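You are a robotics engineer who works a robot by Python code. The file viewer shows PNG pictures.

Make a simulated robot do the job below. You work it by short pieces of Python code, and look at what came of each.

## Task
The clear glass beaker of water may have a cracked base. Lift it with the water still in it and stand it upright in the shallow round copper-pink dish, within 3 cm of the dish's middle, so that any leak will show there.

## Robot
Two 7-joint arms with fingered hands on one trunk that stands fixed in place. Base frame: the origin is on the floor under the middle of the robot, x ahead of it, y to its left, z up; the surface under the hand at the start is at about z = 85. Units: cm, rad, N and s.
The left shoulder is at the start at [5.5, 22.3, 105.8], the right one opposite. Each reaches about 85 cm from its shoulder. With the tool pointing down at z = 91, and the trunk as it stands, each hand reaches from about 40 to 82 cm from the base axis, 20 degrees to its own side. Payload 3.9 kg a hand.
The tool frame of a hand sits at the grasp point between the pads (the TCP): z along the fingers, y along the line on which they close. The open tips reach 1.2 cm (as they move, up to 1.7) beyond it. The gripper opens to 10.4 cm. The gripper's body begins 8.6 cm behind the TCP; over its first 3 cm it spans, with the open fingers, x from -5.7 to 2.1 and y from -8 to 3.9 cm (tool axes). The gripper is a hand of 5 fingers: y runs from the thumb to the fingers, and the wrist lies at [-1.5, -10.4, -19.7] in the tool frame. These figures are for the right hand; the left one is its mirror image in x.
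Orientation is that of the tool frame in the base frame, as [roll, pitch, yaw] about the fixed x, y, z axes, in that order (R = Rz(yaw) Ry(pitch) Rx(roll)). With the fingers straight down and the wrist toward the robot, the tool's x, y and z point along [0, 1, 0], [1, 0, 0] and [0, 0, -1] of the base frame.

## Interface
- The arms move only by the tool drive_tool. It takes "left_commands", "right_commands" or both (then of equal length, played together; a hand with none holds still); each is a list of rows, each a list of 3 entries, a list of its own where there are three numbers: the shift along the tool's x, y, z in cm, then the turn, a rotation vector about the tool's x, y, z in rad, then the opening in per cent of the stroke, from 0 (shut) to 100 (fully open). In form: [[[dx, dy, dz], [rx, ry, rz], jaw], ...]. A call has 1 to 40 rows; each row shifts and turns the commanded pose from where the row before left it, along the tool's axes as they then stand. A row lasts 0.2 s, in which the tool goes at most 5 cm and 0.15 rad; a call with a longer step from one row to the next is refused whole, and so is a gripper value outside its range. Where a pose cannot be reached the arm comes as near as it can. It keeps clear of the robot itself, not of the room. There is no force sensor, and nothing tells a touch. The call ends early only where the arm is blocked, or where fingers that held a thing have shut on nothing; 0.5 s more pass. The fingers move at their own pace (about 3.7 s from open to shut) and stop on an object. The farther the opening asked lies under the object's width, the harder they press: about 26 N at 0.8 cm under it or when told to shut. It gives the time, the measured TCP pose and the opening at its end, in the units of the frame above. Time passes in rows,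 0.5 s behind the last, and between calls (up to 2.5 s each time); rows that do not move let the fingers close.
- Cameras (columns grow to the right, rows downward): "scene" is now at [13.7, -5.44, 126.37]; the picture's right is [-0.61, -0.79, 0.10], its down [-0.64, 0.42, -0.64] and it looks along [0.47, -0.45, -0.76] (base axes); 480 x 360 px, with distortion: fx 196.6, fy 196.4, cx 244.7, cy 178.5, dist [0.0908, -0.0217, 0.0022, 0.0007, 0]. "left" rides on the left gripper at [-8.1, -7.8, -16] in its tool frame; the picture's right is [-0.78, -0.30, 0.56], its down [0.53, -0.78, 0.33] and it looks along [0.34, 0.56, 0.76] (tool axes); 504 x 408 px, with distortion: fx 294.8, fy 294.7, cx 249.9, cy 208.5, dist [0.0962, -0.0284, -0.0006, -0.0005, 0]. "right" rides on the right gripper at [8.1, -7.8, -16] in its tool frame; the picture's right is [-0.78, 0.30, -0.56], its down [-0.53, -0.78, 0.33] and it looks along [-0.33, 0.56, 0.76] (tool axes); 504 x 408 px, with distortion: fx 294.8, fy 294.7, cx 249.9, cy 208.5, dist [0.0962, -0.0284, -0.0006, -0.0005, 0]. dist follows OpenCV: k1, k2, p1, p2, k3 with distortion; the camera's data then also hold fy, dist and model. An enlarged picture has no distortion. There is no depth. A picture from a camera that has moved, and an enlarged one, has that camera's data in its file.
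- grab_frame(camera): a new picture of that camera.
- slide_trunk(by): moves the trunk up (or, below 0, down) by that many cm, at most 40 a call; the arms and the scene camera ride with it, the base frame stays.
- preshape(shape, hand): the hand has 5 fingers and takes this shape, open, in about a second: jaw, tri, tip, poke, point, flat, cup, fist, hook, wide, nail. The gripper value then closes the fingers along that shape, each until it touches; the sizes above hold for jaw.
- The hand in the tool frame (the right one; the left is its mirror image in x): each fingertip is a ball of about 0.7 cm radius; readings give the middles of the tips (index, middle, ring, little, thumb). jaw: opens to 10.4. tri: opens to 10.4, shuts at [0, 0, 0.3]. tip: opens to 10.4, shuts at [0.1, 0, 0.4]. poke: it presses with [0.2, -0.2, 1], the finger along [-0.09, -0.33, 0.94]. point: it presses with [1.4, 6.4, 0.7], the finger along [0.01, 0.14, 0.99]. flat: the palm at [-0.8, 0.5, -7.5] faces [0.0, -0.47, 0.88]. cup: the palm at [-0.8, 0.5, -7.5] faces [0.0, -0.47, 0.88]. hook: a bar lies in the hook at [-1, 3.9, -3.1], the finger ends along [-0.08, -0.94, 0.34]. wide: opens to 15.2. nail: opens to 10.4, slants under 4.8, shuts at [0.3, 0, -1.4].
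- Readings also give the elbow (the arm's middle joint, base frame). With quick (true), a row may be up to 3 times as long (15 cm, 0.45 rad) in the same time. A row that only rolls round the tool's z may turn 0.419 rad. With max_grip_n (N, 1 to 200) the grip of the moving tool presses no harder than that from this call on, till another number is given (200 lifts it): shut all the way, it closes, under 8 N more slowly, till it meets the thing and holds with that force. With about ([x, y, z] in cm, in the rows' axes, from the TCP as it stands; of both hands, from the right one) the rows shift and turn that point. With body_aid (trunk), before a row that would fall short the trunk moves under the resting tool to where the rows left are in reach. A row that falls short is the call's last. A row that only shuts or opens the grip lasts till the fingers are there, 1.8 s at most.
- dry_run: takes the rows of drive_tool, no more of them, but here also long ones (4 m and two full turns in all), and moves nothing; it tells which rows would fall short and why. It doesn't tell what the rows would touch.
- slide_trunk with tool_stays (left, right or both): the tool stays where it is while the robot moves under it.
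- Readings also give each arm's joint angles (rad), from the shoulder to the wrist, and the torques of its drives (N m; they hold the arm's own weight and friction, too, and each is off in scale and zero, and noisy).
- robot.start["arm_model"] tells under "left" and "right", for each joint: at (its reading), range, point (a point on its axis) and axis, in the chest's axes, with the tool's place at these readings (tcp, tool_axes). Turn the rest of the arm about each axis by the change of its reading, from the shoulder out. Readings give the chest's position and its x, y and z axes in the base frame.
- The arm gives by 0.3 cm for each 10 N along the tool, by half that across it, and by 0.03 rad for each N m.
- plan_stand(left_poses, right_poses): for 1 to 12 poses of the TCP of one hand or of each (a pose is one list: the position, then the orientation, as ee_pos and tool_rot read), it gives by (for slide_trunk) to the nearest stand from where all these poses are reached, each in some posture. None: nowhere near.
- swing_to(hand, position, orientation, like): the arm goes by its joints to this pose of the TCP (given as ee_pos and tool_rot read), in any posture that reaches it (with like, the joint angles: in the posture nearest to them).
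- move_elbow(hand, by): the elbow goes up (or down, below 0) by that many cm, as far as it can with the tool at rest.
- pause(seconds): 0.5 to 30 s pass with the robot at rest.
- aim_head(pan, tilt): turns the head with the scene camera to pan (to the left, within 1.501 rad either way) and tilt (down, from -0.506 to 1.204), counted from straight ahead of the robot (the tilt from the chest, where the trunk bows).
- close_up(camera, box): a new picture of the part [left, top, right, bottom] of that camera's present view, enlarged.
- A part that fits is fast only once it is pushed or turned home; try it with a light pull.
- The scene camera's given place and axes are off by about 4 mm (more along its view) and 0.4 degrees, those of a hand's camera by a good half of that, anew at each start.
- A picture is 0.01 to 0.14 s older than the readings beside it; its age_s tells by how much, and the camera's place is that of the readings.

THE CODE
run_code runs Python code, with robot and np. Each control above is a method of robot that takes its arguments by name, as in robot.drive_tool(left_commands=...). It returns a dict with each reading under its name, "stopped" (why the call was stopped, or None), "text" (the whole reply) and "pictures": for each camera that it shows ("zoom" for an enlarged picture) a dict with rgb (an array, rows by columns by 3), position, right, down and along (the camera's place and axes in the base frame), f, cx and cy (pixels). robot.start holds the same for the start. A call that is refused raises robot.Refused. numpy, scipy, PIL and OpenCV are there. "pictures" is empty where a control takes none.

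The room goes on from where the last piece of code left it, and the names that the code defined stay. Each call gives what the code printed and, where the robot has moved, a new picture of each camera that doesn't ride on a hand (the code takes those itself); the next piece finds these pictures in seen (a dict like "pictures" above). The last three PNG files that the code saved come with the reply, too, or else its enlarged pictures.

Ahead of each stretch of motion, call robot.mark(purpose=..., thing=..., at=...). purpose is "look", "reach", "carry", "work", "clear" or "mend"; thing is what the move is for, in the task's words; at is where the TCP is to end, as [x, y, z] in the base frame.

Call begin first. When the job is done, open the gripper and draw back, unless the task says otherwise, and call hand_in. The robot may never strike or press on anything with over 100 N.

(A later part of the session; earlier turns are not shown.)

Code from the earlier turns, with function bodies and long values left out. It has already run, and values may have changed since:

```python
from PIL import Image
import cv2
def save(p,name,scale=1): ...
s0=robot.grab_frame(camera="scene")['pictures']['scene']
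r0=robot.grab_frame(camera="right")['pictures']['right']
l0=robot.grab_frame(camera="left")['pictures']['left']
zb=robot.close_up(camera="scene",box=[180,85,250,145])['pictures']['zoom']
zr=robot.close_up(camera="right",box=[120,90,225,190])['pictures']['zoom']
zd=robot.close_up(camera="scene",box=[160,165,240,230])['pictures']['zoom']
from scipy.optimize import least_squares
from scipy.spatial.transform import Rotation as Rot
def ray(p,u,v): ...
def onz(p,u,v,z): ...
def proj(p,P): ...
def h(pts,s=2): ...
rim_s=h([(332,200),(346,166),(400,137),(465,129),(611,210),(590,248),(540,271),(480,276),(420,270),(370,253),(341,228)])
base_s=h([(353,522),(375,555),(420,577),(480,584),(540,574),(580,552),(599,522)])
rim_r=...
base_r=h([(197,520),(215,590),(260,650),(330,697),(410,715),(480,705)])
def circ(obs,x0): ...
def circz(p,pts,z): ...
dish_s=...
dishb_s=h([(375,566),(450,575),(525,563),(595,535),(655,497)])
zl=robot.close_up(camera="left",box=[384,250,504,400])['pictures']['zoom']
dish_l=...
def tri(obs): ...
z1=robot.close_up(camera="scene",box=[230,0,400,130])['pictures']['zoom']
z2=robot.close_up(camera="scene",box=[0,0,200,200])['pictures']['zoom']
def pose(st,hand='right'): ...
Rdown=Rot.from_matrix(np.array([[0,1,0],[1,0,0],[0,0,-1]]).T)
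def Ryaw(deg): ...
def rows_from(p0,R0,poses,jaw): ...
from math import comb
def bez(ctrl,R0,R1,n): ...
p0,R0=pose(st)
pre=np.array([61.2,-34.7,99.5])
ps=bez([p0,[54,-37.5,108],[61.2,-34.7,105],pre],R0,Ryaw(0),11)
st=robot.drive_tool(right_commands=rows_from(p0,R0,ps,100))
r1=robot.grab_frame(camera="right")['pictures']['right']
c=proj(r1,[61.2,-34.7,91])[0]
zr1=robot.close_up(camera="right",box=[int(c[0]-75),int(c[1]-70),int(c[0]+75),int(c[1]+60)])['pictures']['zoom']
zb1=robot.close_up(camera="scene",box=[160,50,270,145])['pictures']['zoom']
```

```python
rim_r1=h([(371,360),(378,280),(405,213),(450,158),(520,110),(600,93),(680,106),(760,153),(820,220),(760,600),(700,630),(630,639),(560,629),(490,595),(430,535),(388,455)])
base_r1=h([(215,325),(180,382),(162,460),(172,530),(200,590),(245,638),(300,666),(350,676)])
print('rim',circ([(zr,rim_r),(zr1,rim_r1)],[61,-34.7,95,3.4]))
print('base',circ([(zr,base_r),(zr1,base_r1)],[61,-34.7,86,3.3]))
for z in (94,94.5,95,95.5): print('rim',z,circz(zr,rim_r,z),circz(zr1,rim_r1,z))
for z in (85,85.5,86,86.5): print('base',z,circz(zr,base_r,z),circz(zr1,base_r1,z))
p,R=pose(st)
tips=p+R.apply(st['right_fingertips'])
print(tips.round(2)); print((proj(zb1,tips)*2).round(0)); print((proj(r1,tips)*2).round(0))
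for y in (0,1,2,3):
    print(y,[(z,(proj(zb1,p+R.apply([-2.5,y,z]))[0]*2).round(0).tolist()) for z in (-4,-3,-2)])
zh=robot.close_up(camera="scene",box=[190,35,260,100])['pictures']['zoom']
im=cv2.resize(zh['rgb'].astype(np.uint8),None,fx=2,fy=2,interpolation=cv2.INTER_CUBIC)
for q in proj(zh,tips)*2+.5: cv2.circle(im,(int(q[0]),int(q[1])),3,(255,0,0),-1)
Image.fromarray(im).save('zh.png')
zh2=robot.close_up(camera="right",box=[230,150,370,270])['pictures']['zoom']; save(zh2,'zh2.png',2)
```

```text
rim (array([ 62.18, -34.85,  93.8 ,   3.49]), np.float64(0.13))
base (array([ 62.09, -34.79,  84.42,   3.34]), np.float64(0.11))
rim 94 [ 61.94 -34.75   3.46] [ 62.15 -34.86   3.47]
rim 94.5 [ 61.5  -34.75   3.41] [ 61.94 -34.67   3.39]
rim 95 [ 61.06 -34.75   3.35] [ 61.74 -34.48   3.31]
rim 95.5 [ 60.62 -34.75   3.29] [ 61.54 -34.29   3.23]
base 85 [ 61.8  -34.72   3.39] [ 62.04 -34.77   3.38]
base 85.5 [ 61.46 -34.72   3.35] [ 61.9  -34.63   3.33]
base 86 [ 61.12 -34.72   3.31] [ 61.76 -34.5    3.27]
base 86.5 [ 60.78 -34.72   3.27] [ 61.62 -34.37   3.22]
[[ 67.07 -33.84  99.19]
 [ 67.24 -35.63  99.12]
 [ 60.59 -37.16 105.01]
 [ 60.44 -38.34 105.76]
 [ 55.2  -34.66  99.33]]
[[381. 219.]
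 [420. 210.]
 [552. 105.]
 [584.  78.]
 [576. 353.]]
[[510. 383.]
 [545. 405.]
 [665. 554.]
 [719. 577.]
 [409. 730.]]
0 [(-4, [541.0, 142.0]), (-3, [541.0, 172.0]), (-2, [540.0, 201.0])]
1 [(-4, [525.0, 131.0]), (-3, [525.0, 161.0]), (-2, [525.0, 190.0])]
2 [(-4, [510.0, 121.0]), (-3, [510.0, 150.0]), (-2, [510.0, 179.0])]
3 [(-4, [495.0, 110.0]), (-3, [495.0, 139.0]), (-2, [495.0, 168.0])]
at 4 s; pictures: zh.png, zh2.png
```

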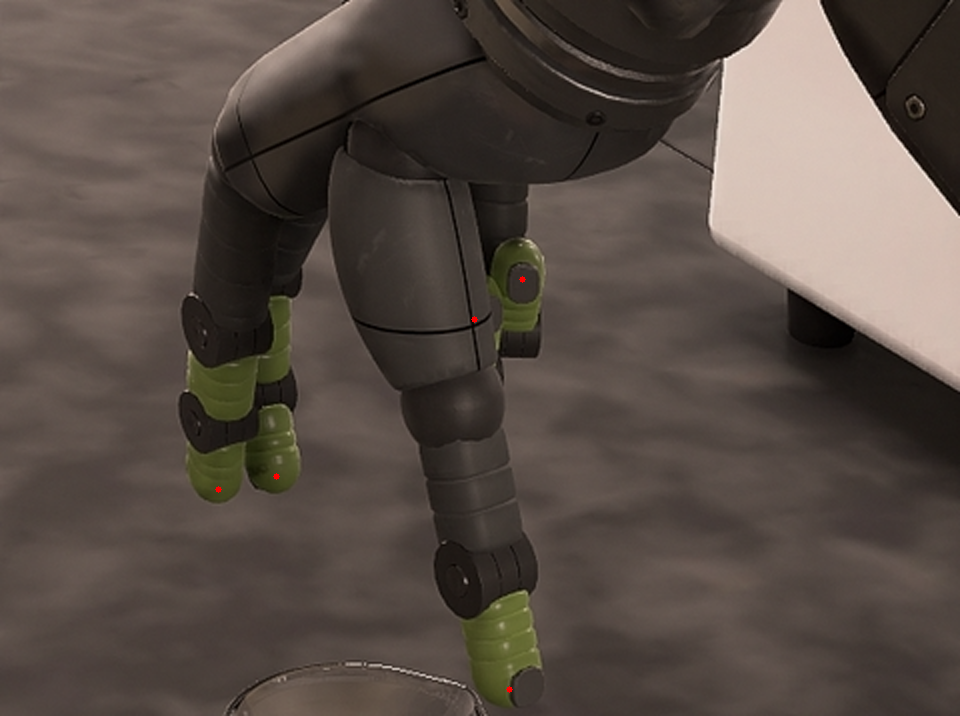

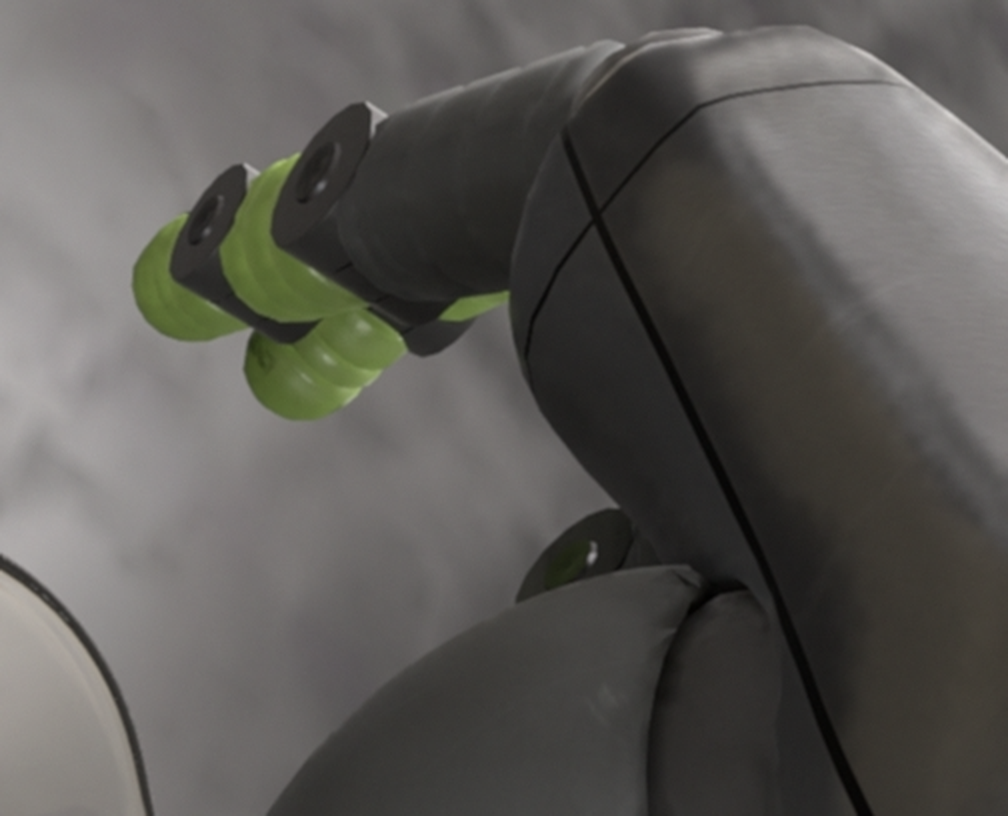

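```python
def ontoolx(pic,u,v,x):
    o,d=ray(pic,u,v);o=R.inv().apply(o-p);d=R.inv().apply(d);return (o+d*(x-o[0])/d[0]).round(2)
for x in (-1.5,-1.8,-2.1):
    print('ring joint',x,[ontoolx(zh2,*h([q])[0],x) for q in [(572,565),(517,600),(545,545),(610,510)]])
print('index PIP',ontoolx(zh2,*h([(318,172)])[0],1.9),'DIP',ontoolx(zh2,*h([(206,220)])[0],1.7))
print('thumb IP',ontoolx(r1,*h([(425,682)])[0],0.9),ontoolx(zh,*h([(459,579)])[0],0.9))
# bundle adjustment with camera mount errors
def adj(pic,e):
    q=dict(pic);A=np.array([pic['right'],pic['down'],pic['along']]).T
    B=A@Rot.from_rotvec(e[3:6]).as_matrix()
    q['position']=np.array(pic['position'])+A@e[:3];q['right'],q['down'],q['along']=B.T;return q
pl,Rl=pose(robot.start,'left');ltips=pl+Rl.apply(robot.start['left_fingertips'])
print('left tips in l0',(proj(l0,ltips)*2+.5).round(0).tolist(),'in s0',(proj(s0,ltips)*3+1).round(0).tolist())
def miss(pic,uv,X):
    o,d=ray(pic,*uv);return np.cross(d,X-o)
def gap(a,ua,b,ub):
    o,d=ray(a,*ua);o2,d2=ray(b,*ub);n=np.cross(d,d2);return (o2-o)@n/np.linalg.norm(n)
def F(x):
    es,er,el=x[:6],x[6:12],x[12:18];bx,by,zt,zbase,rr,rb,dx,dy,dr=x[18:27];n0,n1=x[27:30],x[30:33]
    out=list(es/[.4,.4,.6,.007,.007,.007])+list(er/[.22,.22,.33,.004,.004,.004])+list(el/[.22,.22,.33,.005,.005,.005])+list(n0/.002)+list(n1/.002)+[(zbase-85)/.5]
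    e0=er+np.r_[0,0,0,n0];e1=er+np.r_[0,0,0,n1]
    for pic,pts,c,z,r in [(adj(zb,es),rim_s,(bx,by),zt,rr),(adj(zr,e0),rim_r,(bx,by),zt,rr),(adj(zr1,e1),rim_r1,(bx,by),zt,rr),(adj(zb,es),base_s,(bx,by),zbase+.1,rb),(adj(zr,e0),base_r,(bx,by),zbase+.1,rb),(adj(zr1,e1),base_r1,(bx,by),zbase+.1,rb),(adj(zd,es),dish_s,(dx,dy),zbase+1.5,dr),(adj(zl,el),dish_l,(dx,dy),zbase+1.5,dr)]:
        out+=[(np.linalg.norm(onz(pic,u,v,z)[:2]-c)-r)/.08 for u,v in pts]
    for uv,i in zip(h([(216,478),(276,468),(510,677)]),(0,1,4)): out+=list(miss(adj(zh,es),uv,tips[i])/.2)
    for uv,i in zip(h([(508,382),(543,403),(410,727)]),(0,1,4)): out+=list(miss(adj(r1,e1),uv,tips[i])/.2)
    for a,b in [((467,493),(799,511)),((373,315),(659,317))]: out.append(gap(adj(s0,es),h([a],3)[0],adj(l0,el),h([b])[0])/.2)
    return np.array(out)
sol=least_squares(F,np.r_[np.zeros(18),62,-34.8,94.3,85,3.45,3.38,40.3,-16.8,5.8,np.zeros(6)],x_scale='jac')
print(sol.cost,sol.x[:18].round(3),sol.x[18:27].round(2),np.sqrt(np.diag(np.linalg.inv(sol.jac.T@sol.jac)))[18:27].round(2))
```

```text
ring joint -1.5 [array([-1.5 ,  1.96, -4.08]), array([-1.5 ,  1.79, -3.43]), array([-1.5 ,  2.32, -3.65]), array([-1.5 ,  2.43, -4.43])]
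ring joint -1.8 [array([-1.8 ,  2.27, -3.7 ]), array([-1.8 ,  2.09, -3.03]), array([-1.8 ,  2.64, -3.25]), array([-1.8 ,  2.76, -4.06])]
ring joint -2.1 [array([-2.1 ,  2.58, -3.33]), array([-2.1 ,  2.4 , -2.63]), array([-2.1 ,  2.97, -2.86]), array([-2.1 ,  3.08, -3.7 ])]
index PIP [ 1.9   4.34 -3.62] DIP [ 1.7   5.29 -1.11]
thumb IP [ 0.9  -5.16 -1.46] [ 0.9  -5.2  -2.17]
left tips in l0 [[476.0, 381.0], [446.0, 404.0], [406.0, 424.0], [346.0, 434.0], [580.0, 722.0]] in s0 [[186.0, 215.0], [143.0, 224.0], [86.0, 219.0], [6.0, 181.0], [234.0, 343.0]]
13.294239253288495 [ 0.033  0.196 -0.137 -0.003  0.004 -0.007  0.06  -0.02  -0.541  0.
  0.003  0.002 -0.043 -0.339  0.272  0.006 -0.002 -0.005] [ 61.87 -34.73  94.48  85.2    3.48   3.44  40.19 -16.8    5.81] [0.15 0.12 0.16 0.2  0.02 0.04 0.16 0.15 0.04]
at 4 s; pictures: none, as the robot has not moved
```

```python
es,er,el=sol.x[:6],sol.x[6:12],sol.x[12:18]
G=np.array([61.95,-34.72,92.5])
robot.mark(purpose="reach",thing="clear glass beaker of water",at=G.tolist())
ps=bez([pre,[61.95,-34.72,97.5],[61.95,-34.72,96],G],Ryaw(0),Ryaw(0),7)
st=robot.drive_tool(right_commands=rows_from(pre,Ryaw(0),ps,100))
def brief(st): print({k:st[k] for k in ['stopped','clock','right_ee_pos','right_tool_rot','right_opening','right_fingertips','right_joint angles','right_joint torques']})
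brief(st)
def look(boxr,boxs,tag):
    a=robot.close_up(camera="right",box=boxr)['pictures']['zoom']; save(a,f'r_{tag}.png',2)
    b=robot.close_up(camera="scene",box=boxs)['pictures']['zoom']; save(b,f's_{tag}.png',2)
    return a,b
a2,b2=look([130,150,370,390],[175,70,260,145],'g')
```

```text
{'stopped': None, 'clock': 6.2, 'right_ee_pos': [61.83, -34.69, 92.55], 'right_tool_rot': [-3.139, 0.001, 1.571], 'right_opening': 10.2, 'right_fingertips': [[0.85, 5.81, 0.34], [-0.94, 5.98, 0.42], [-2.48, -0.68, -5.46], [-3.66, -0.84, -6.2], [0.03, -6.06, 0.24]], 'right_joint angles': [1.37, 0.902, -0.803, 1.536, 1.018, -1.449, 0.433], 'right_joint torques': [17.42, 4.3, 4.62, 1.61, -0.37, 0.8, 0.03]}
at 6 s; pictures: scene, r_g.png, s_g.png
```

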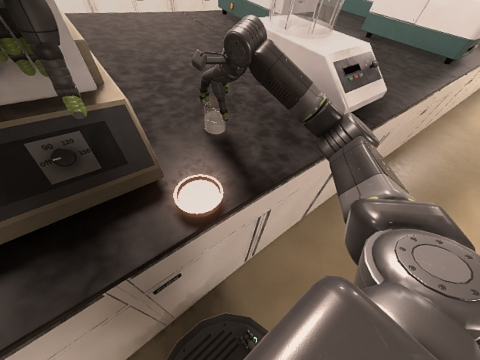

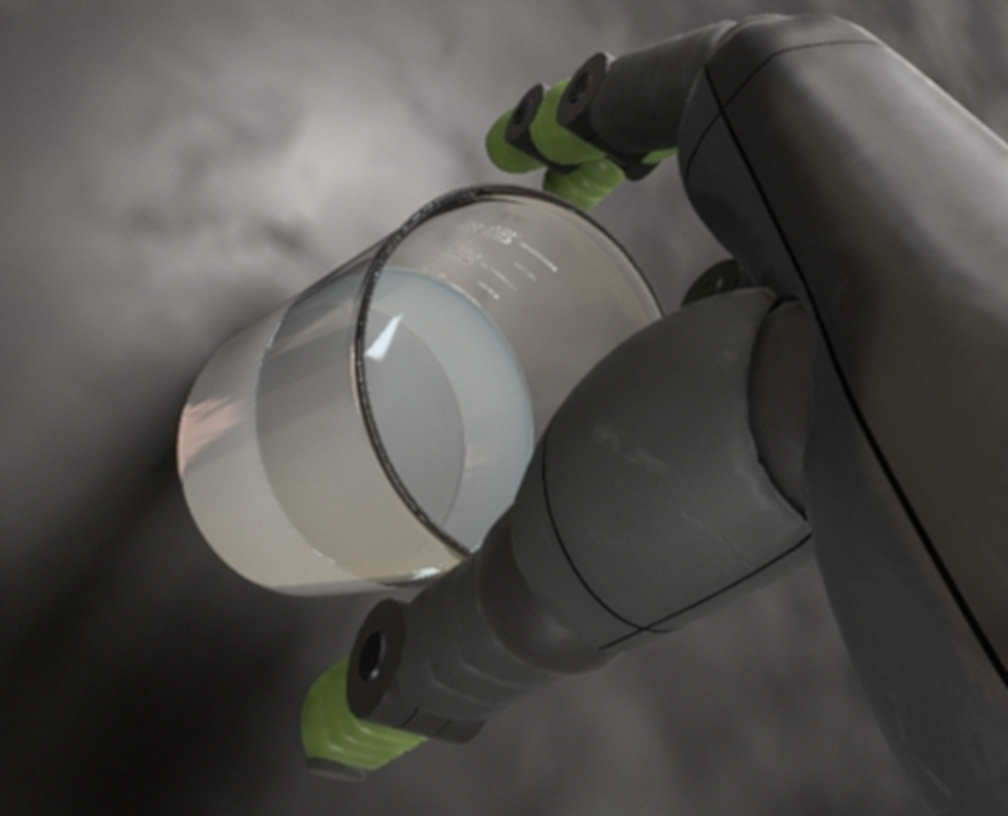

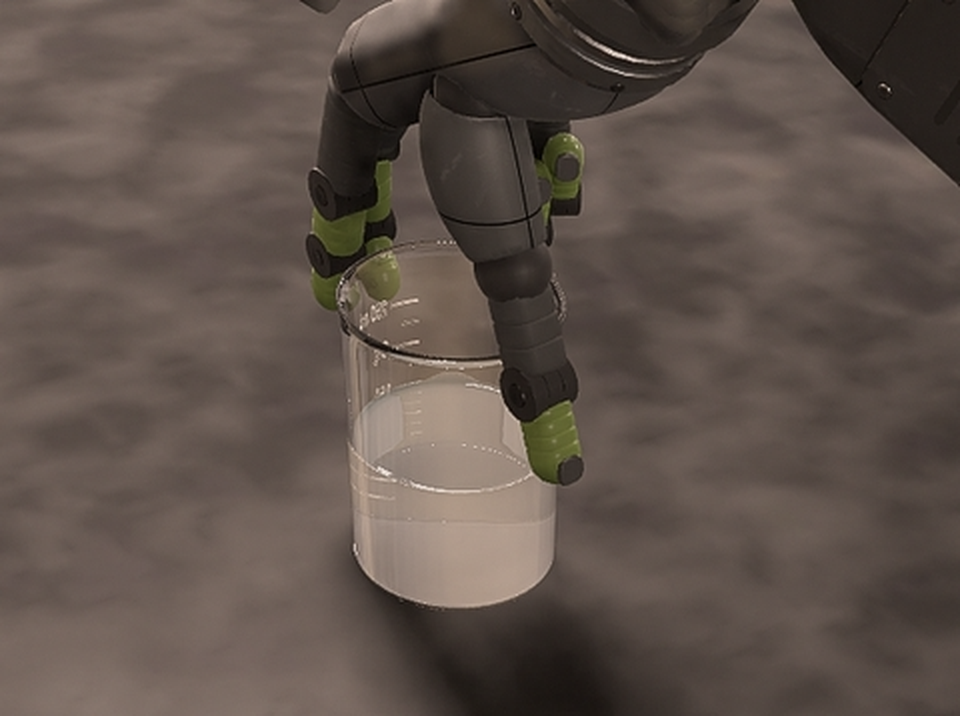

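```python
rim_r2=h([(358,350),(368,288),(397,238),(440,204),(495,190),(560,200),(620,246),(655,300),(368,420),(400,485),(450,540)])
base_r2=h([(200,372),(178,440),(188,505),(220,556),(270,587),(310,595)])
print(circz(adj(a2,er),rim_r2,94.45),circz(adj(a2,er),base_r2,85.3))
st=robot.drive_tool(right_commands=[[[0,0,0],[0,0,0],0]],max_grip_n=10)
brief(st)
a3,b3=look([130,150,370,390],[175,70,260,145],'c')
```

```text
[ 61.77 -34.62   3.47] [ 61.78 -34.54   3.4 ]
{'stopped': None, 'clock': 8.6, 'right_ee_pos': [61.82, -34.71, 92.54], 'right_tool_rot': [-3.139, -0.001, 1.571], 'right_opening': 6.23, 'right_fingertips': [[0.91, 3.79, 0.39], [-0.94, 3.81, 0.38], [-2.41, -0.69, -6.11], [-3.61, -0.84, -6.72], [0.04, -3.96, 0.28]], 'right_joint angles': [1.37, 0.902, -0.801, 1.538, 1.018, -1.449, 0.435], 'right_joint torques': [17.5, 4.3, 4.65, 1.56, -0.39, 0.76, 0.02]}
at 9 s; pictures: scene, r_c.png, s_c.png
```

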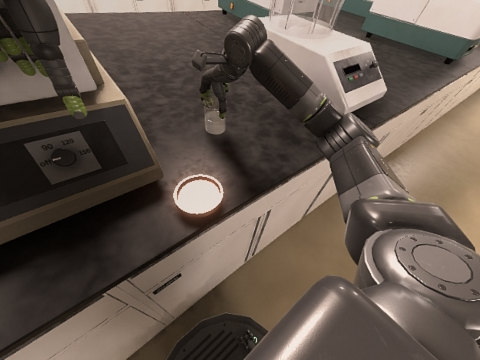

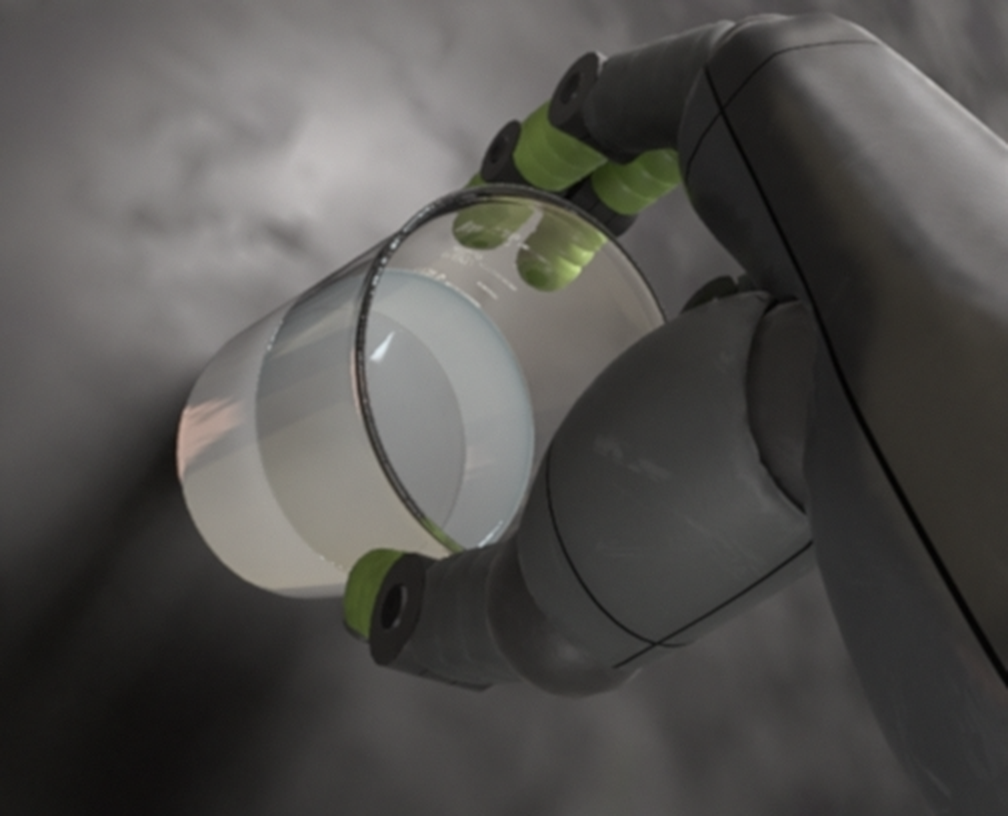

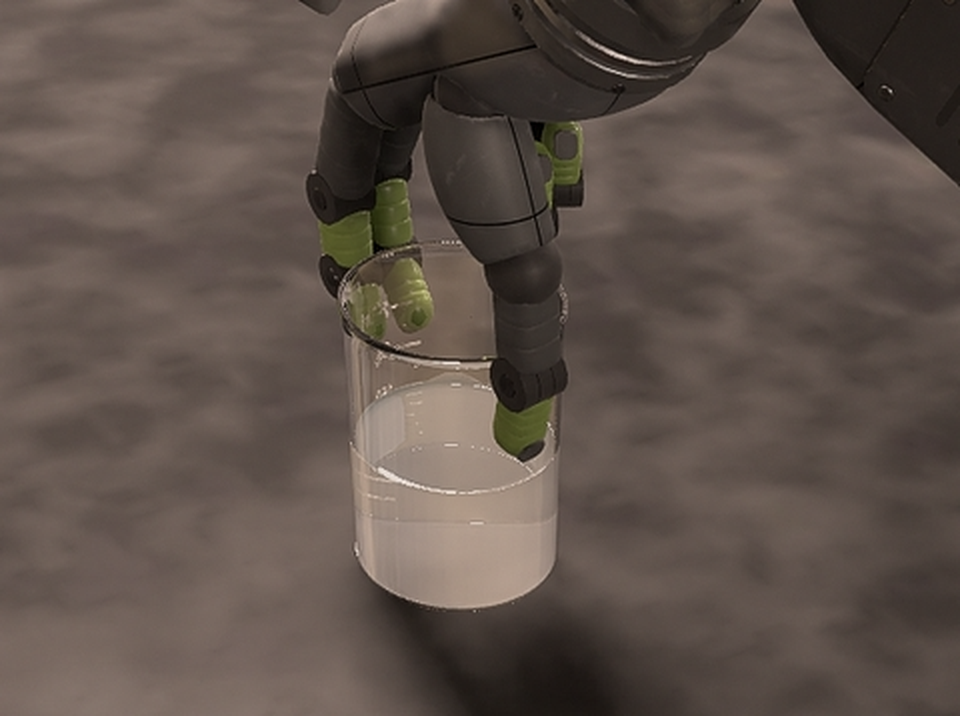

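```python
robot.mark(purpose="carry",thing="clear glass beaker of water",at=[40.2,-16.8,92.8])
U=G+np.array([-0.8,0.7,4.2])
ps=bez([G,G+[0,0,3],U],Ryaw(0),Ryaw(0),6)
st=robot.drive_tool(right_commands=rows_from(G,Ryaw(0),ps,0))
brief(st)
a4,b4=look([130,150,370,390],[175,62,260,137],'u')
```

```text
{'stopped': None, 'clock': 10.2, 'right_ee_pos': [61.02, -34.06, 96.76], 'right_tool_rot': [-3.139, -0.001, 1.571], 'right_opening': 6.22, 'right_fingertips': [[0.91, 3.79, 0.39], [-0.94, 3.81, 0.38], [-2.47, -0.38, -6.6], [-3.64, -0.57, -7.0], [-0.04, -3.87, 0.25]], 'right_joint angles': [1.454, 0.883, -0.784, 1.545, 1.038, -1.552, 0.44], 'right_joint torques': [19.29, 3.35, 4.92, 1.63, -0.39, 0.89, -0.01]}
at 10 s; pictures: scene, r_u.png, s_u.png
```

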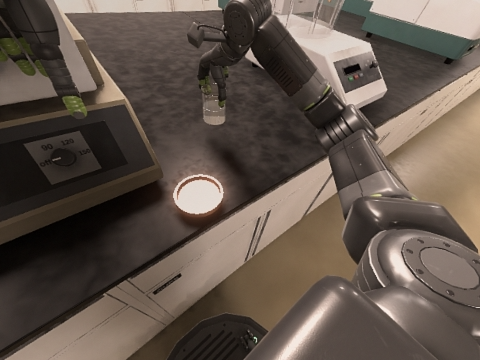

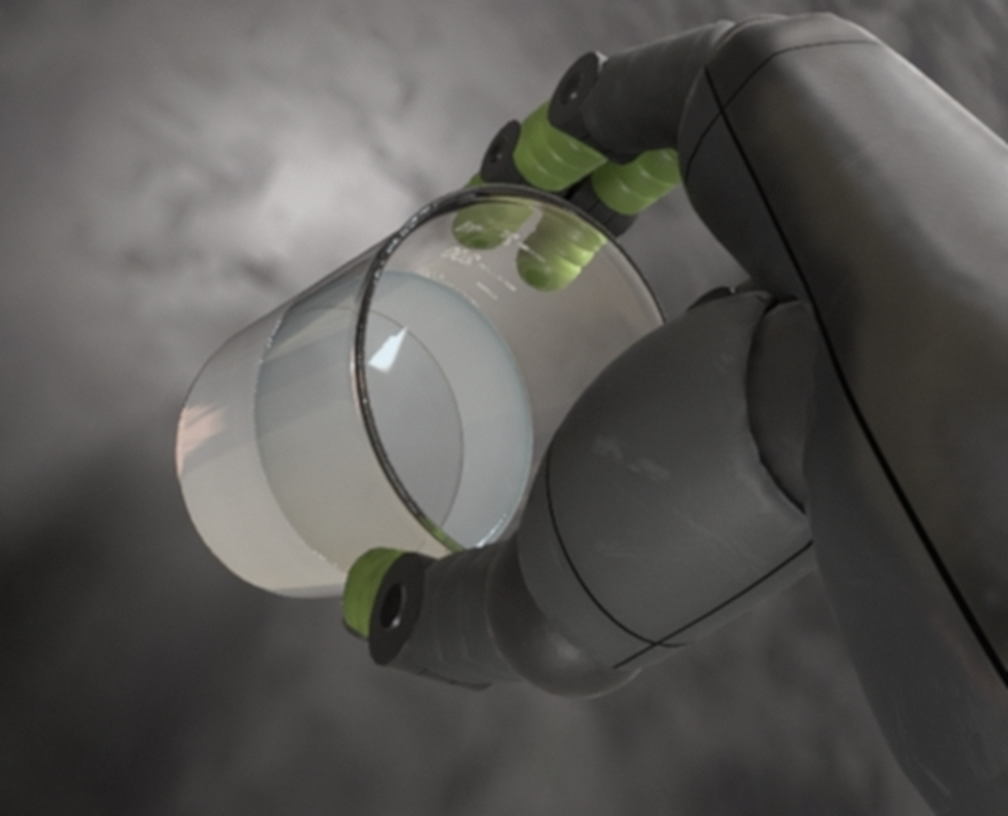

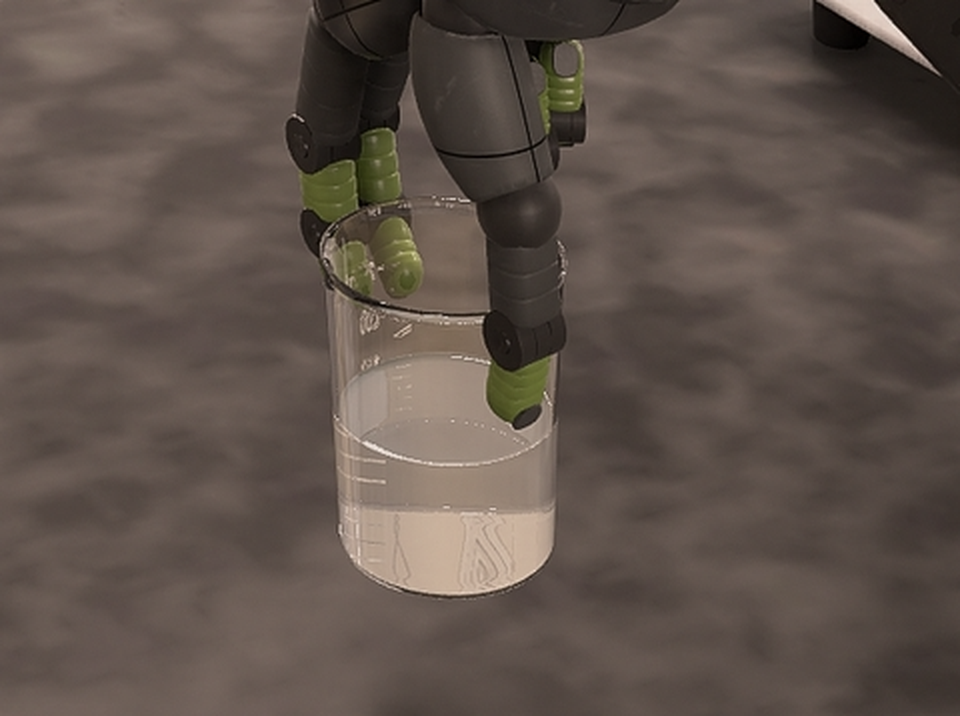

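```python
H=np.array([40.25,-16.8,95.3]);RH=Ryaw(15)
ps=bez([U,[51,-28.5,97.3],[42.5,-19.5,97.3],H],Ryaw(0),RH,16)
rows=rows_from(U,Ryaw(0),ps,0)
d=robot.dry_run(right_commands=rows)['text'];print(d)
if d.startswith('every row is in reach'):
    robot.mark(purpose="carry",thing="clear glass beaker of water",at=[40.2,-16.8,92.8])
    st=robot.drive_tool(right_commands=rows)
    brief(st)
    a5,b5=look([90,160,330,400],[145,135,255,230],'h')
```

```text
every row is in reach
right fingertips at the last pose, as now bent (base frame): [[43.6, -15.0, 94.9], [44.1, -16.7, 94.9], [40.4, -19.3, 101.9], [40.5, -20.5, 102.3], [36.4, -17.8, 95.0]]
{'stopped': None, 'clock': 13.8, 'right_ee_pos': [40.12, -16.79, 95.28], 'right_tool_rot': [3.139, 0.003, 1.829], 'right_opening': 6.22, 'right_fingertips': [[0.91, 3.79, 0.39], [-0.94, 3.81, 0.38], [-2.47, -0.38, -6.6], [-3.64, -0.57, -7.0], [-0.04, -3.87, 0.25]], 'right_joint angles': [1.447, 0.915, -0.84, 2.41, 1.223, -1.752, 1.035], 'right_joint torques': [13.01, 2.37, 3.9, -0.93, -1.04, 0.63, -0.01]}
at 14 s; pictures: scene, r_h.png, s_h.png
```

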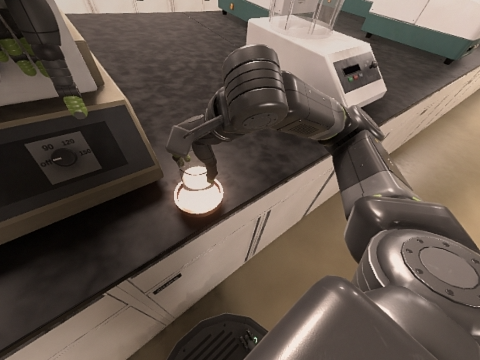

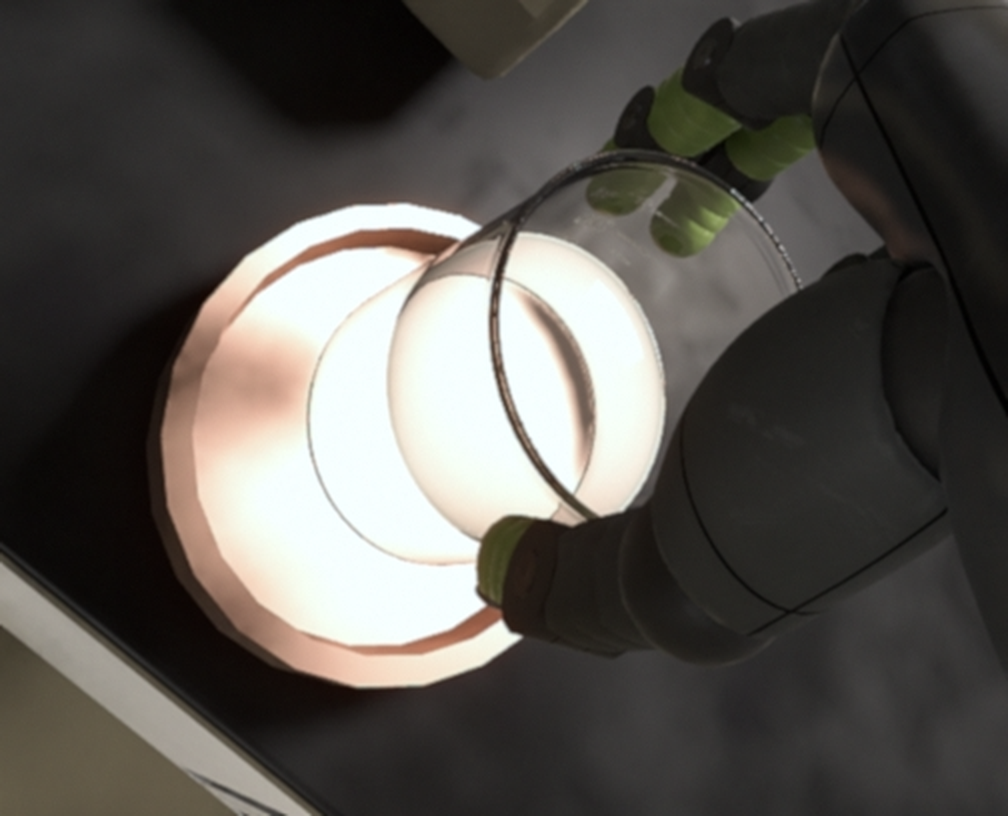

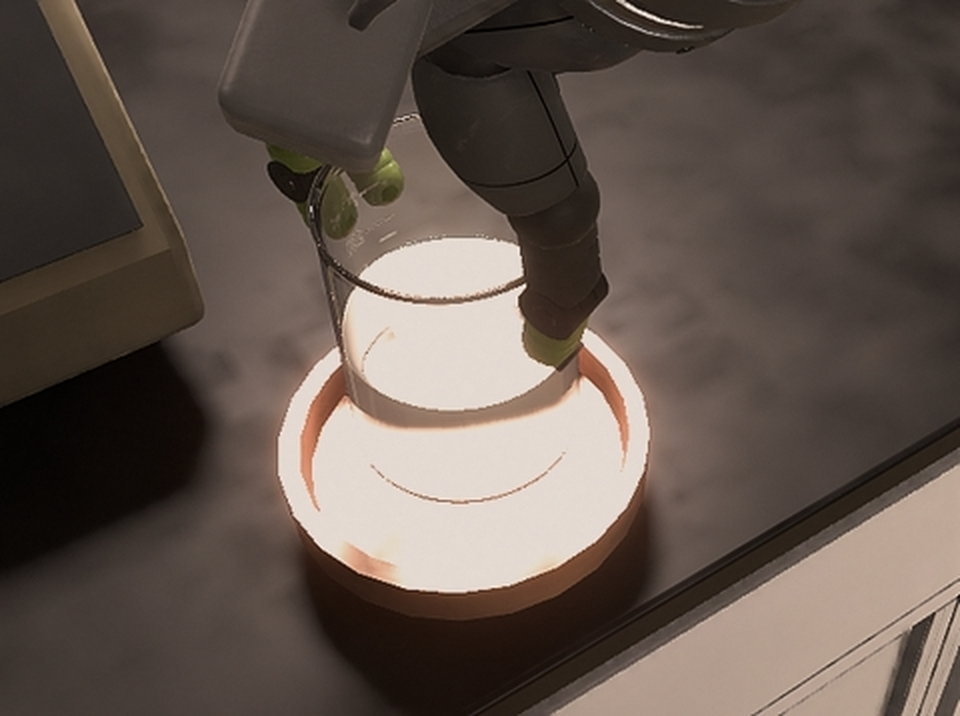

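```python
dish_r=h([(460,215),(407,203),(352,205),(297,223),(246,256),(203,305),(174,366),(161,437),(169,508),(196,576),(240,631),(297,669),(361,686),(425,684),(483,665)])
for z in (86,86.5,87,87.5): print(z,circz(adj(a5,er),dish_r,z),circz(adj(zd,es),dish_s,z))
c=circz(adj(a5,er),dish_r,86.7)
for dz in (1.2,1.5,1.8): print('outer',dz,[round(np.linalg.norm(onz(adj(a5,er),u,v,86.7-dz)[:2]-c[:2])-c[2],2) for u,v in h([(147,445),(154,513),(180,579),(222,630)])])
base_r5=h([(330,340),(308,410),(318,475),(350,525),(400,557),(440,564)])
print('beaker base',circz(adj(a5,er),base_r5,85.3+95.28-92.54))
im=zd['rgb'][40:220,85:375].astype(float)
im=np.clip((im/200)**0.8*255,0,255).astype(np.uint8)
Image.fromarray(im).resize((290*4,180*4),Image.BICUBIC).save('wall.png')
print(zd['rgb'][58:95,238].tolist())
zw=robot.close_up(camera="scene",box=[170,172,230,222])['pictures']['zoom']; save(zw,'zw.png',2)
```

```text
86 [ 40.08 -16.75   6.1 ] [ 40.66 -17.     5.92]
86.5 [ 39.89 -16.64   5.98] [ 40.32 -16.85   5.84]
87 [ 39.7  -16.52   5.86] [ 39.99 -16.71   5.77]
87.5 [ 39.51 -16.41   5.75] [ 39.65 -16.56   5.7 ]
outer 1.2 [np.float64(0.07), np.float64(0.06), np.float64(0.07), np.float64(0.04)]
outer 1.5 [np.float64(0.01), np.float64(0.0), np.float64(0.01), np.float64(-0.0)]
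outer 1.8 [np.float64(-0.04), np.float64(-0.06), np.float64(-0.04), np.float64(-0.04)]
beaker base [ 40.03 -16.75   3.4 ]
[[228, 217, 210], [229, 218, 210], [228, 215, 206], [241, 221, 209], [138, 105, 90], [98, 56, 39], [115, 71, 53], [103, 61, 43], [98, 58, 41], [94, 55, 39], [91, 53, 38], [89, 53, 38], [87, 50, 36], [85, 48, 35], [85, 48, 35], [84, 48, 35], [82, 47, 33], [81, 47, 33], [83, 48, 35], [81, 47, 34], [80, 46, 33], [80, 47, 33], [79, 46, 33], [80, 47, 33], [80, 47, 34], [83, 49, 36], [85, 51, 36], [88, 53, 37], [91, 54, 38], [95, 57, 39], [105, 62, 43], [134, 85, 63], [190, 139, 115], [222, 178, 154], [231, 203, 182], [233, 216, 201], [230, 217, 207]]
at 14 s; pictures: wall.png, zw.png
```

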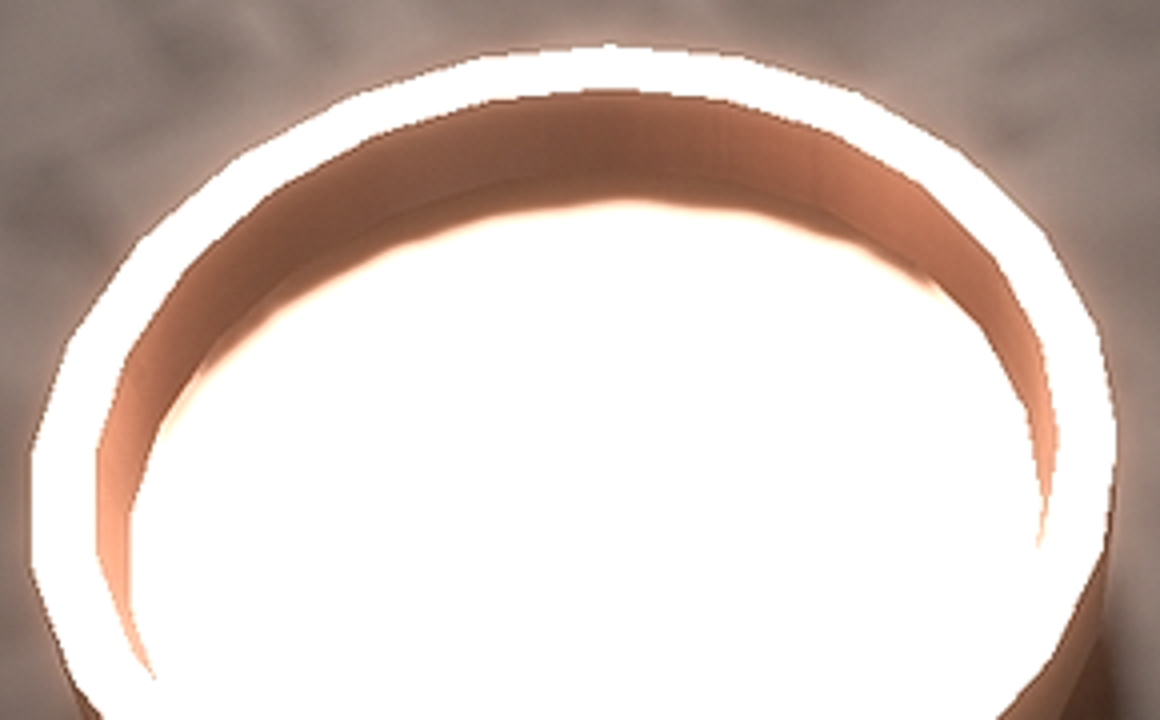

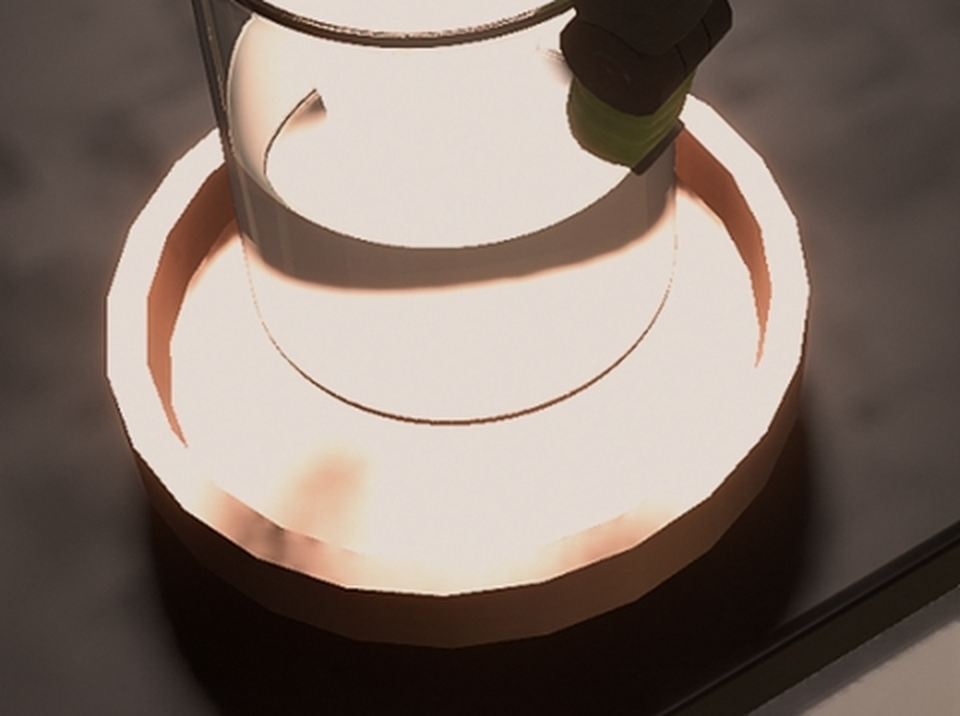

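```python
l5=robot.close_up(camera="left",box=[384,250,504,400])['pictures']['zoom']; save(l5,'l5.png',2)
r5=robot.grab_frame(camera="right")['pictures']['right']; save(r5,'r5.png',2)
a6=robot.close_up(camera="right",box=[80,170,250,370])['pictures']['zoom']
im=np.clip((a6['rgb']/255.)**0.6*255,0,255).astype(np.uint8)
Image.fromarray(im).resize((1008,816),Image.BICUBIC).save('a6.png')
q=adj(zd,es)
for zt in (86.7,88):
    T=onz(q,238,62.2,zt);o,d=ray(q,238,82.5)
    t=np.linalg.norm(T[:2]-o[:2])/np.linalg.norm(d[:2]);print(zt,'depth',zt-(o+t*d)[2])
print('highlights',[ray(r0,*h([(365,385)])[0]),ray(l0,*h([(870,235)])[0]),ray(r1,*h([(375,430)])[0])])
```

```text
86.7 depth 1.4794549262228998
88 depth 1.430949522737194
highlights [(array([ 34.56, -34.62, 125.07]), array([ 0.51503101, -0.12223121, -0.8484118 ])), (array([ 39.46, -12.12, 127.15]), array([ 0.50261596, -0.24396189, -0.82937313])), (array([ 53.47, -26.71, 115.61]), array([ 0.46599061, -0.1784954 , -0.86659803]))]
at 14 s; pictures: l5.png, r5.png, a6.png
```

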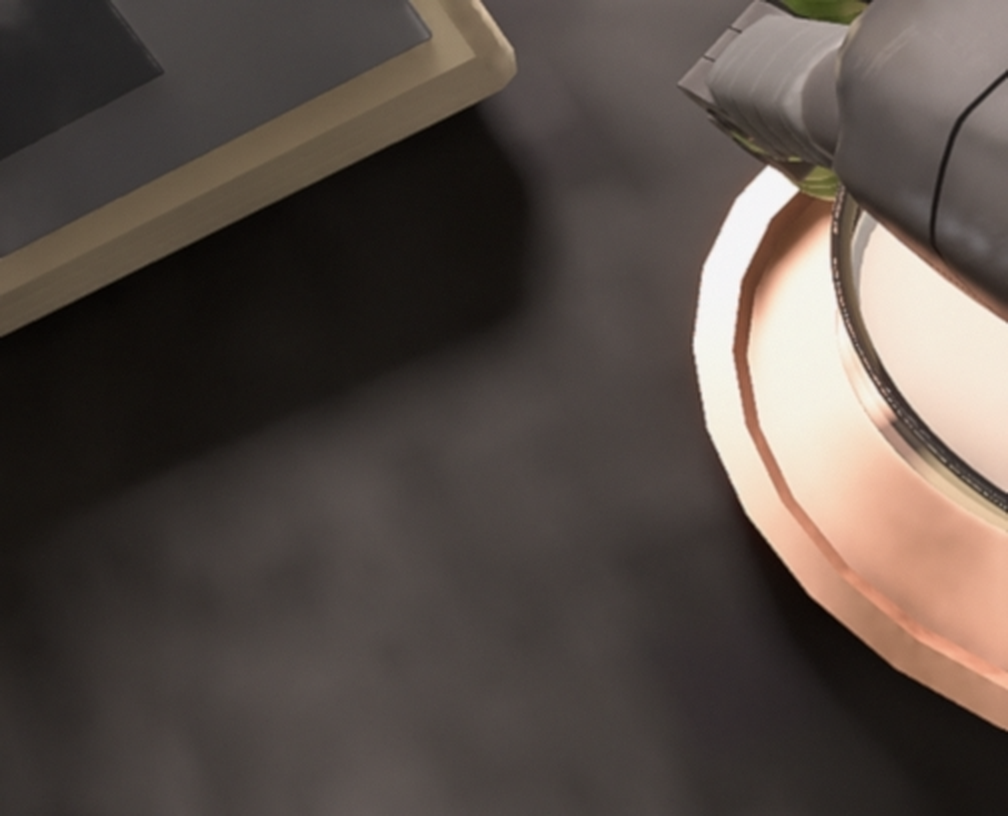

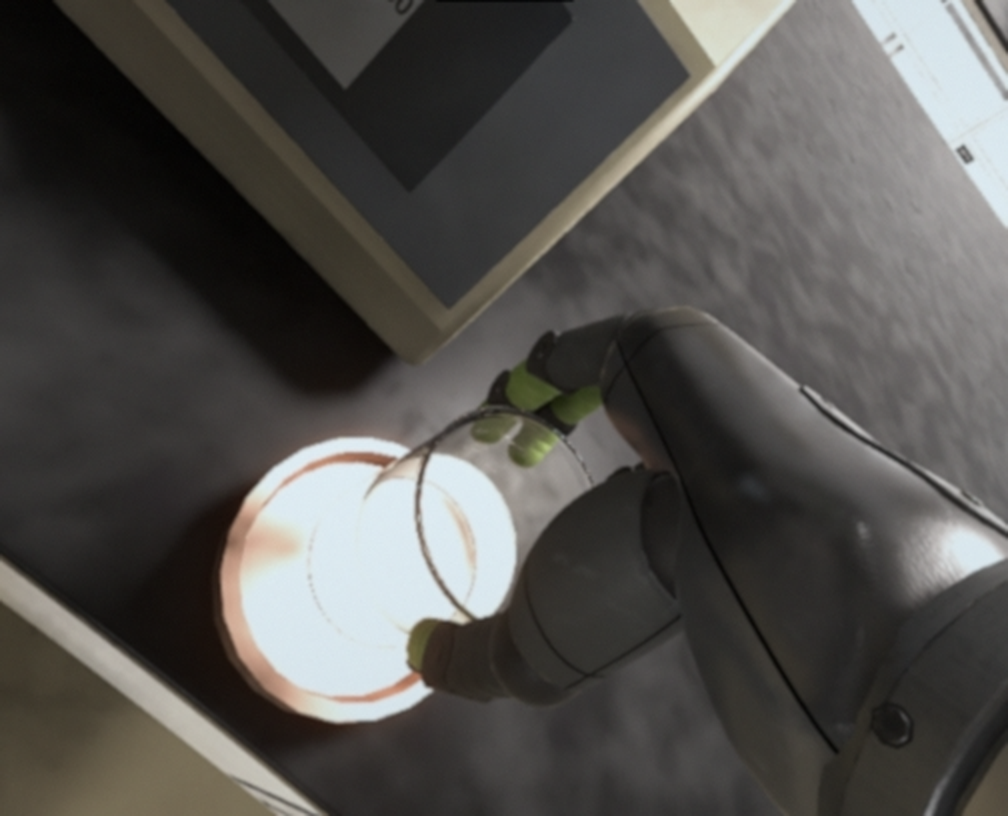

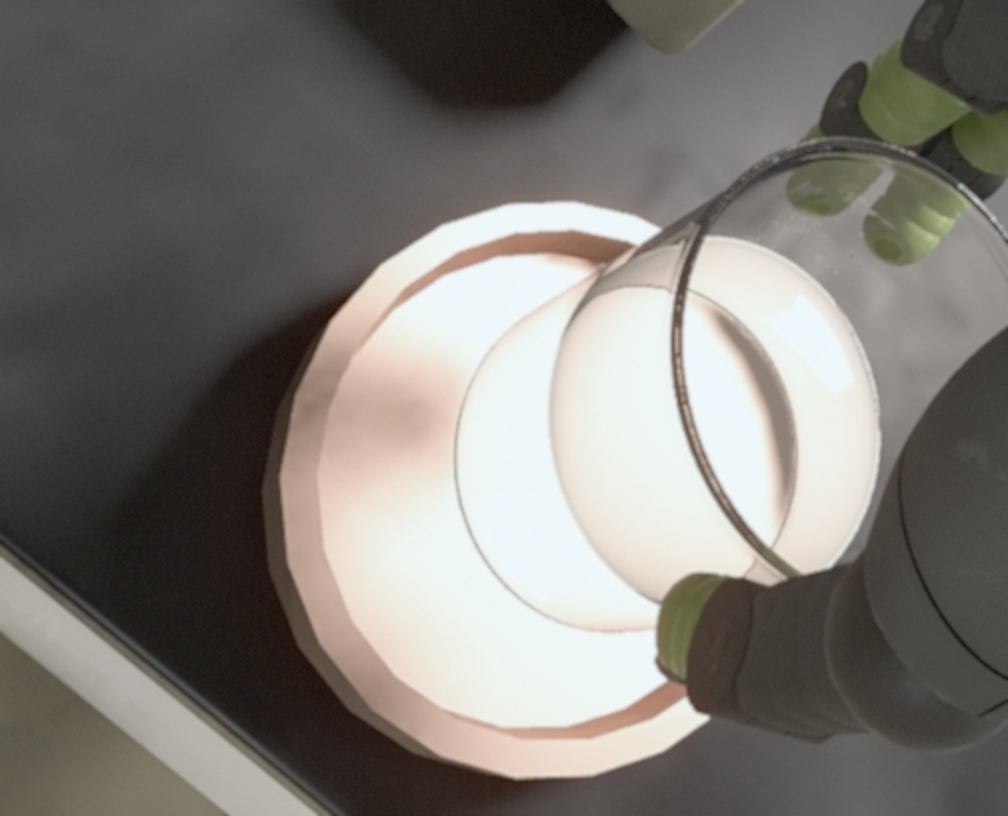

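```python
rim_l5=h([(839,205),(836,260),(848,320),(880,380),(925,440),(975,485)])
rim_r5=h([(494,315),(503,255),(532,204),(575,170),(630,156),(695,168),(755,213),(795,275),(504,385),(536,450),(585,508)])
rim_s5=h([(313,205),(320,245),(350,278),(395,295),(440,300),(490,292),(520,281)])
base_s5=h([(272,345),(310,385),(370,413),(445,424),(520,414),(590,381),(640,333)])
pts3=[((467,493),(799,511),(449,307)),((373,315),(659,317),(690,76)),((381,491),(698,522),(411,191)),((303,505),(626,549),(346,88))]
def F2(x,free=True):
    es,er,el=x[:6],x[6:12],x[12:18];bx,by,zt,zbase,rr,rb,dx,dy,dr=x[18:27];n0,n1,n2=x[27:30],x[30:33],x[33:36]
    dh,cx,cy=x[36:39];P=x[39:51].reshape(4,3);tl=x[51:53]
    out=list(es/[.4,.4,.6,.007,.007,.007])+list(er/[.22,.22,.33,.004,.004,.004])+list(el/[.22,.22,.33,.005,.005,.005])+list(n0/.002)+list(n1/.002)+list(n2/.002)+[(zbase-85)/.5]+list(tl/.08)
    e0=er+np.r_[0,0,0,n0];e1=er+np.r_[0,0,0,n1];e2=er+np.r_[0,0,0,n2];up=2.76
    for pic,pts,c,z,r in [(adj(zb,es),rim_s,(bx,by),zt,rr),(adj(zr,e0),rim_r,(bx,by),zt,rr),(adj(zr1,e1),rim_r1,(bx,by),zt,rr),(adj(zb,es),base_s,(bx,by),zbase+.1,rb),(adj(zr,e0),base_r,(bx,by),zbase+.1,rb),(adj(zr1,e1),base_r1,(bx,by),zbase+.1,rb),
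        (adj(zd,es),dish_s,(dx,dy),zbase+dh,dr),(adj(zl,el),dish_l,(dx,dy),zbase+dh,dr),(adj(a5,e2),dish_r,(dx,dy),zbase+dh,dr),
        (adj(l5,el),rim_l5,(cx,cy),zt+up,rr),(adj(a5,e2),rim_r5,(cx,cy),zt+up,rr),(adj(b5,es),rim_s5,(cx,cy),zt+up,rr),(adj(a5,e2),base_r5,tl+(cx,cy),zbase+.1+up,rb),(adj(zw,es),base_s5,tl+(cx,cy),zbase+.1+up,rb)]:
        out+=[(np.linalg.norm(onz(pic,u,v,z)[:2]-c)-r)/.08 for u,v in pts]
    for uv,i in zip(h([(216,478),(276,468),(510,677)]),(0,1,4)): out+=list(miss(adj(zh,es),uv,tips[i])/.2)
    for uv,i in zip(h([(508,382),(543,403),(410,727)]),(0,1,4)): out+=list(miss(adj(r1,e1),uv,tips[i])/.2)
    for X,(a,b,c) in zip(P,pts3):
        out+=list(miss(adj(s0,es),h([a],3)[0],X)/.15)+list(miss(adj(l0,el),h([b])[0],X)/.1)+list(miss(adj(r5,e2),h([c])[0],X)/.1)
    return np.array(out)
P0=np.array([tri([(s0,h([a],3)[0]),(l0,h([b])[0]),(r5,h([c])[0])])[0] for a,b,c in pts3])
sol2=least_squares(F2,np.r_[sol.x,0,0,0,2,40,-16.8,P0.ravel(),0,0],x_scale='jac')
sd=np.sqrt(np.diag(np.linalg.inv(sol2.jac.T@sol2.jac)))
print(sol2.cost,sol2.x[:18].round(3));print(sol2.x[18:27].round(2),sd[18:27].round(2));print(sol2.x[36:39].round(2),sd[36:39].round(2),sol2.x[51:])
```

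```text
14.936714412587147 [-0.146  0.189 -0.079 -0.003  0.006 -0.004  0.118 -0.041 -0.358 -0.
  0.003  0.002 -0.042  0.01  -0.016 -0.001 -0.002 -0.001]
[ 62.   -34.82  94.38  85.07   3.47   3.44  39.48 -16.4    5.64] [0.13 0.1  0.14 0.16 0.02 0.04 0.15 0.11 0.04]
[  2.81  40.26 -16.94] [0.13 0.14 0.1 ] [-0.0166612   0.09753781]
at 14 s; pictures: none, as the robot has not moved
```

```python
es,er,el=sol2.x[:6],sol2.x[6:12],sol2.x[12:18]
D=np.array([H[0]-0.75,H[1]+0.48,93.8])
robot.mark(purpose="carry",thing="clear glass beaker of water",at=D.tolist())
ps=bez([H,[D[0],D[1],94.8],D],RH,RH,5)
st=robot.drive_tool(right_commands=rows_from(H,RH,ps,0))
brief(st)
a7,b7=look([90,160,330,400],[145,135,255,230],'d')
def shift(A,B,box):
    x0,y0,x1,y1=box
    g=lambda z:cv2.cvtColor(z['rgb'].astype(np.uint8),cv2.COLOR_RGB2GRAY).astype(np.float32)[y0:y1,x0:x1]
    W=np.eye(2,3,dtype=np.float32)
    cc,W=cv2.findTransformECC(g(A),g(B),W,cv2.MOTION_TRANSLATION);return round(cc,2),W[:,2].round(2)
print('rim',shift(a5,a7,(270,70,400,130)),'palm',shift(a5,a7,(400,0,500,120)))
```

```text
{'stopped': None, 'clock': 14.9, 'right_ee_pos': [39.39, -16.39, 94.13], 'right_tool_rot': [3.138, 0.002, 1.827], 'right_opening': 6.19, 'right_fingertips': [[0.91, 3.79, 0.39], [-0.94, 3.81, 0.38], [-2.47, -0.38, -6.6], [-3.64, -0.57, -7.0], [-0.04, -3.87, 0.25]], 'right_joint angles': [1.419, 0.913, -0.855, 2.447, 1.19, -1.747, 1.065], 'right_joint torques': [10.94, 2.13, 2.84, -0.7, -0.53, 0.45, -0.04]}
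rim (0.97, array([ 0.77, -0.57], dtype=float32)) palm (0.98, array([ 0.37, -0.36], dtype=float32))
at 15 s; pictures: scene, r_d.png, s_d.png
```

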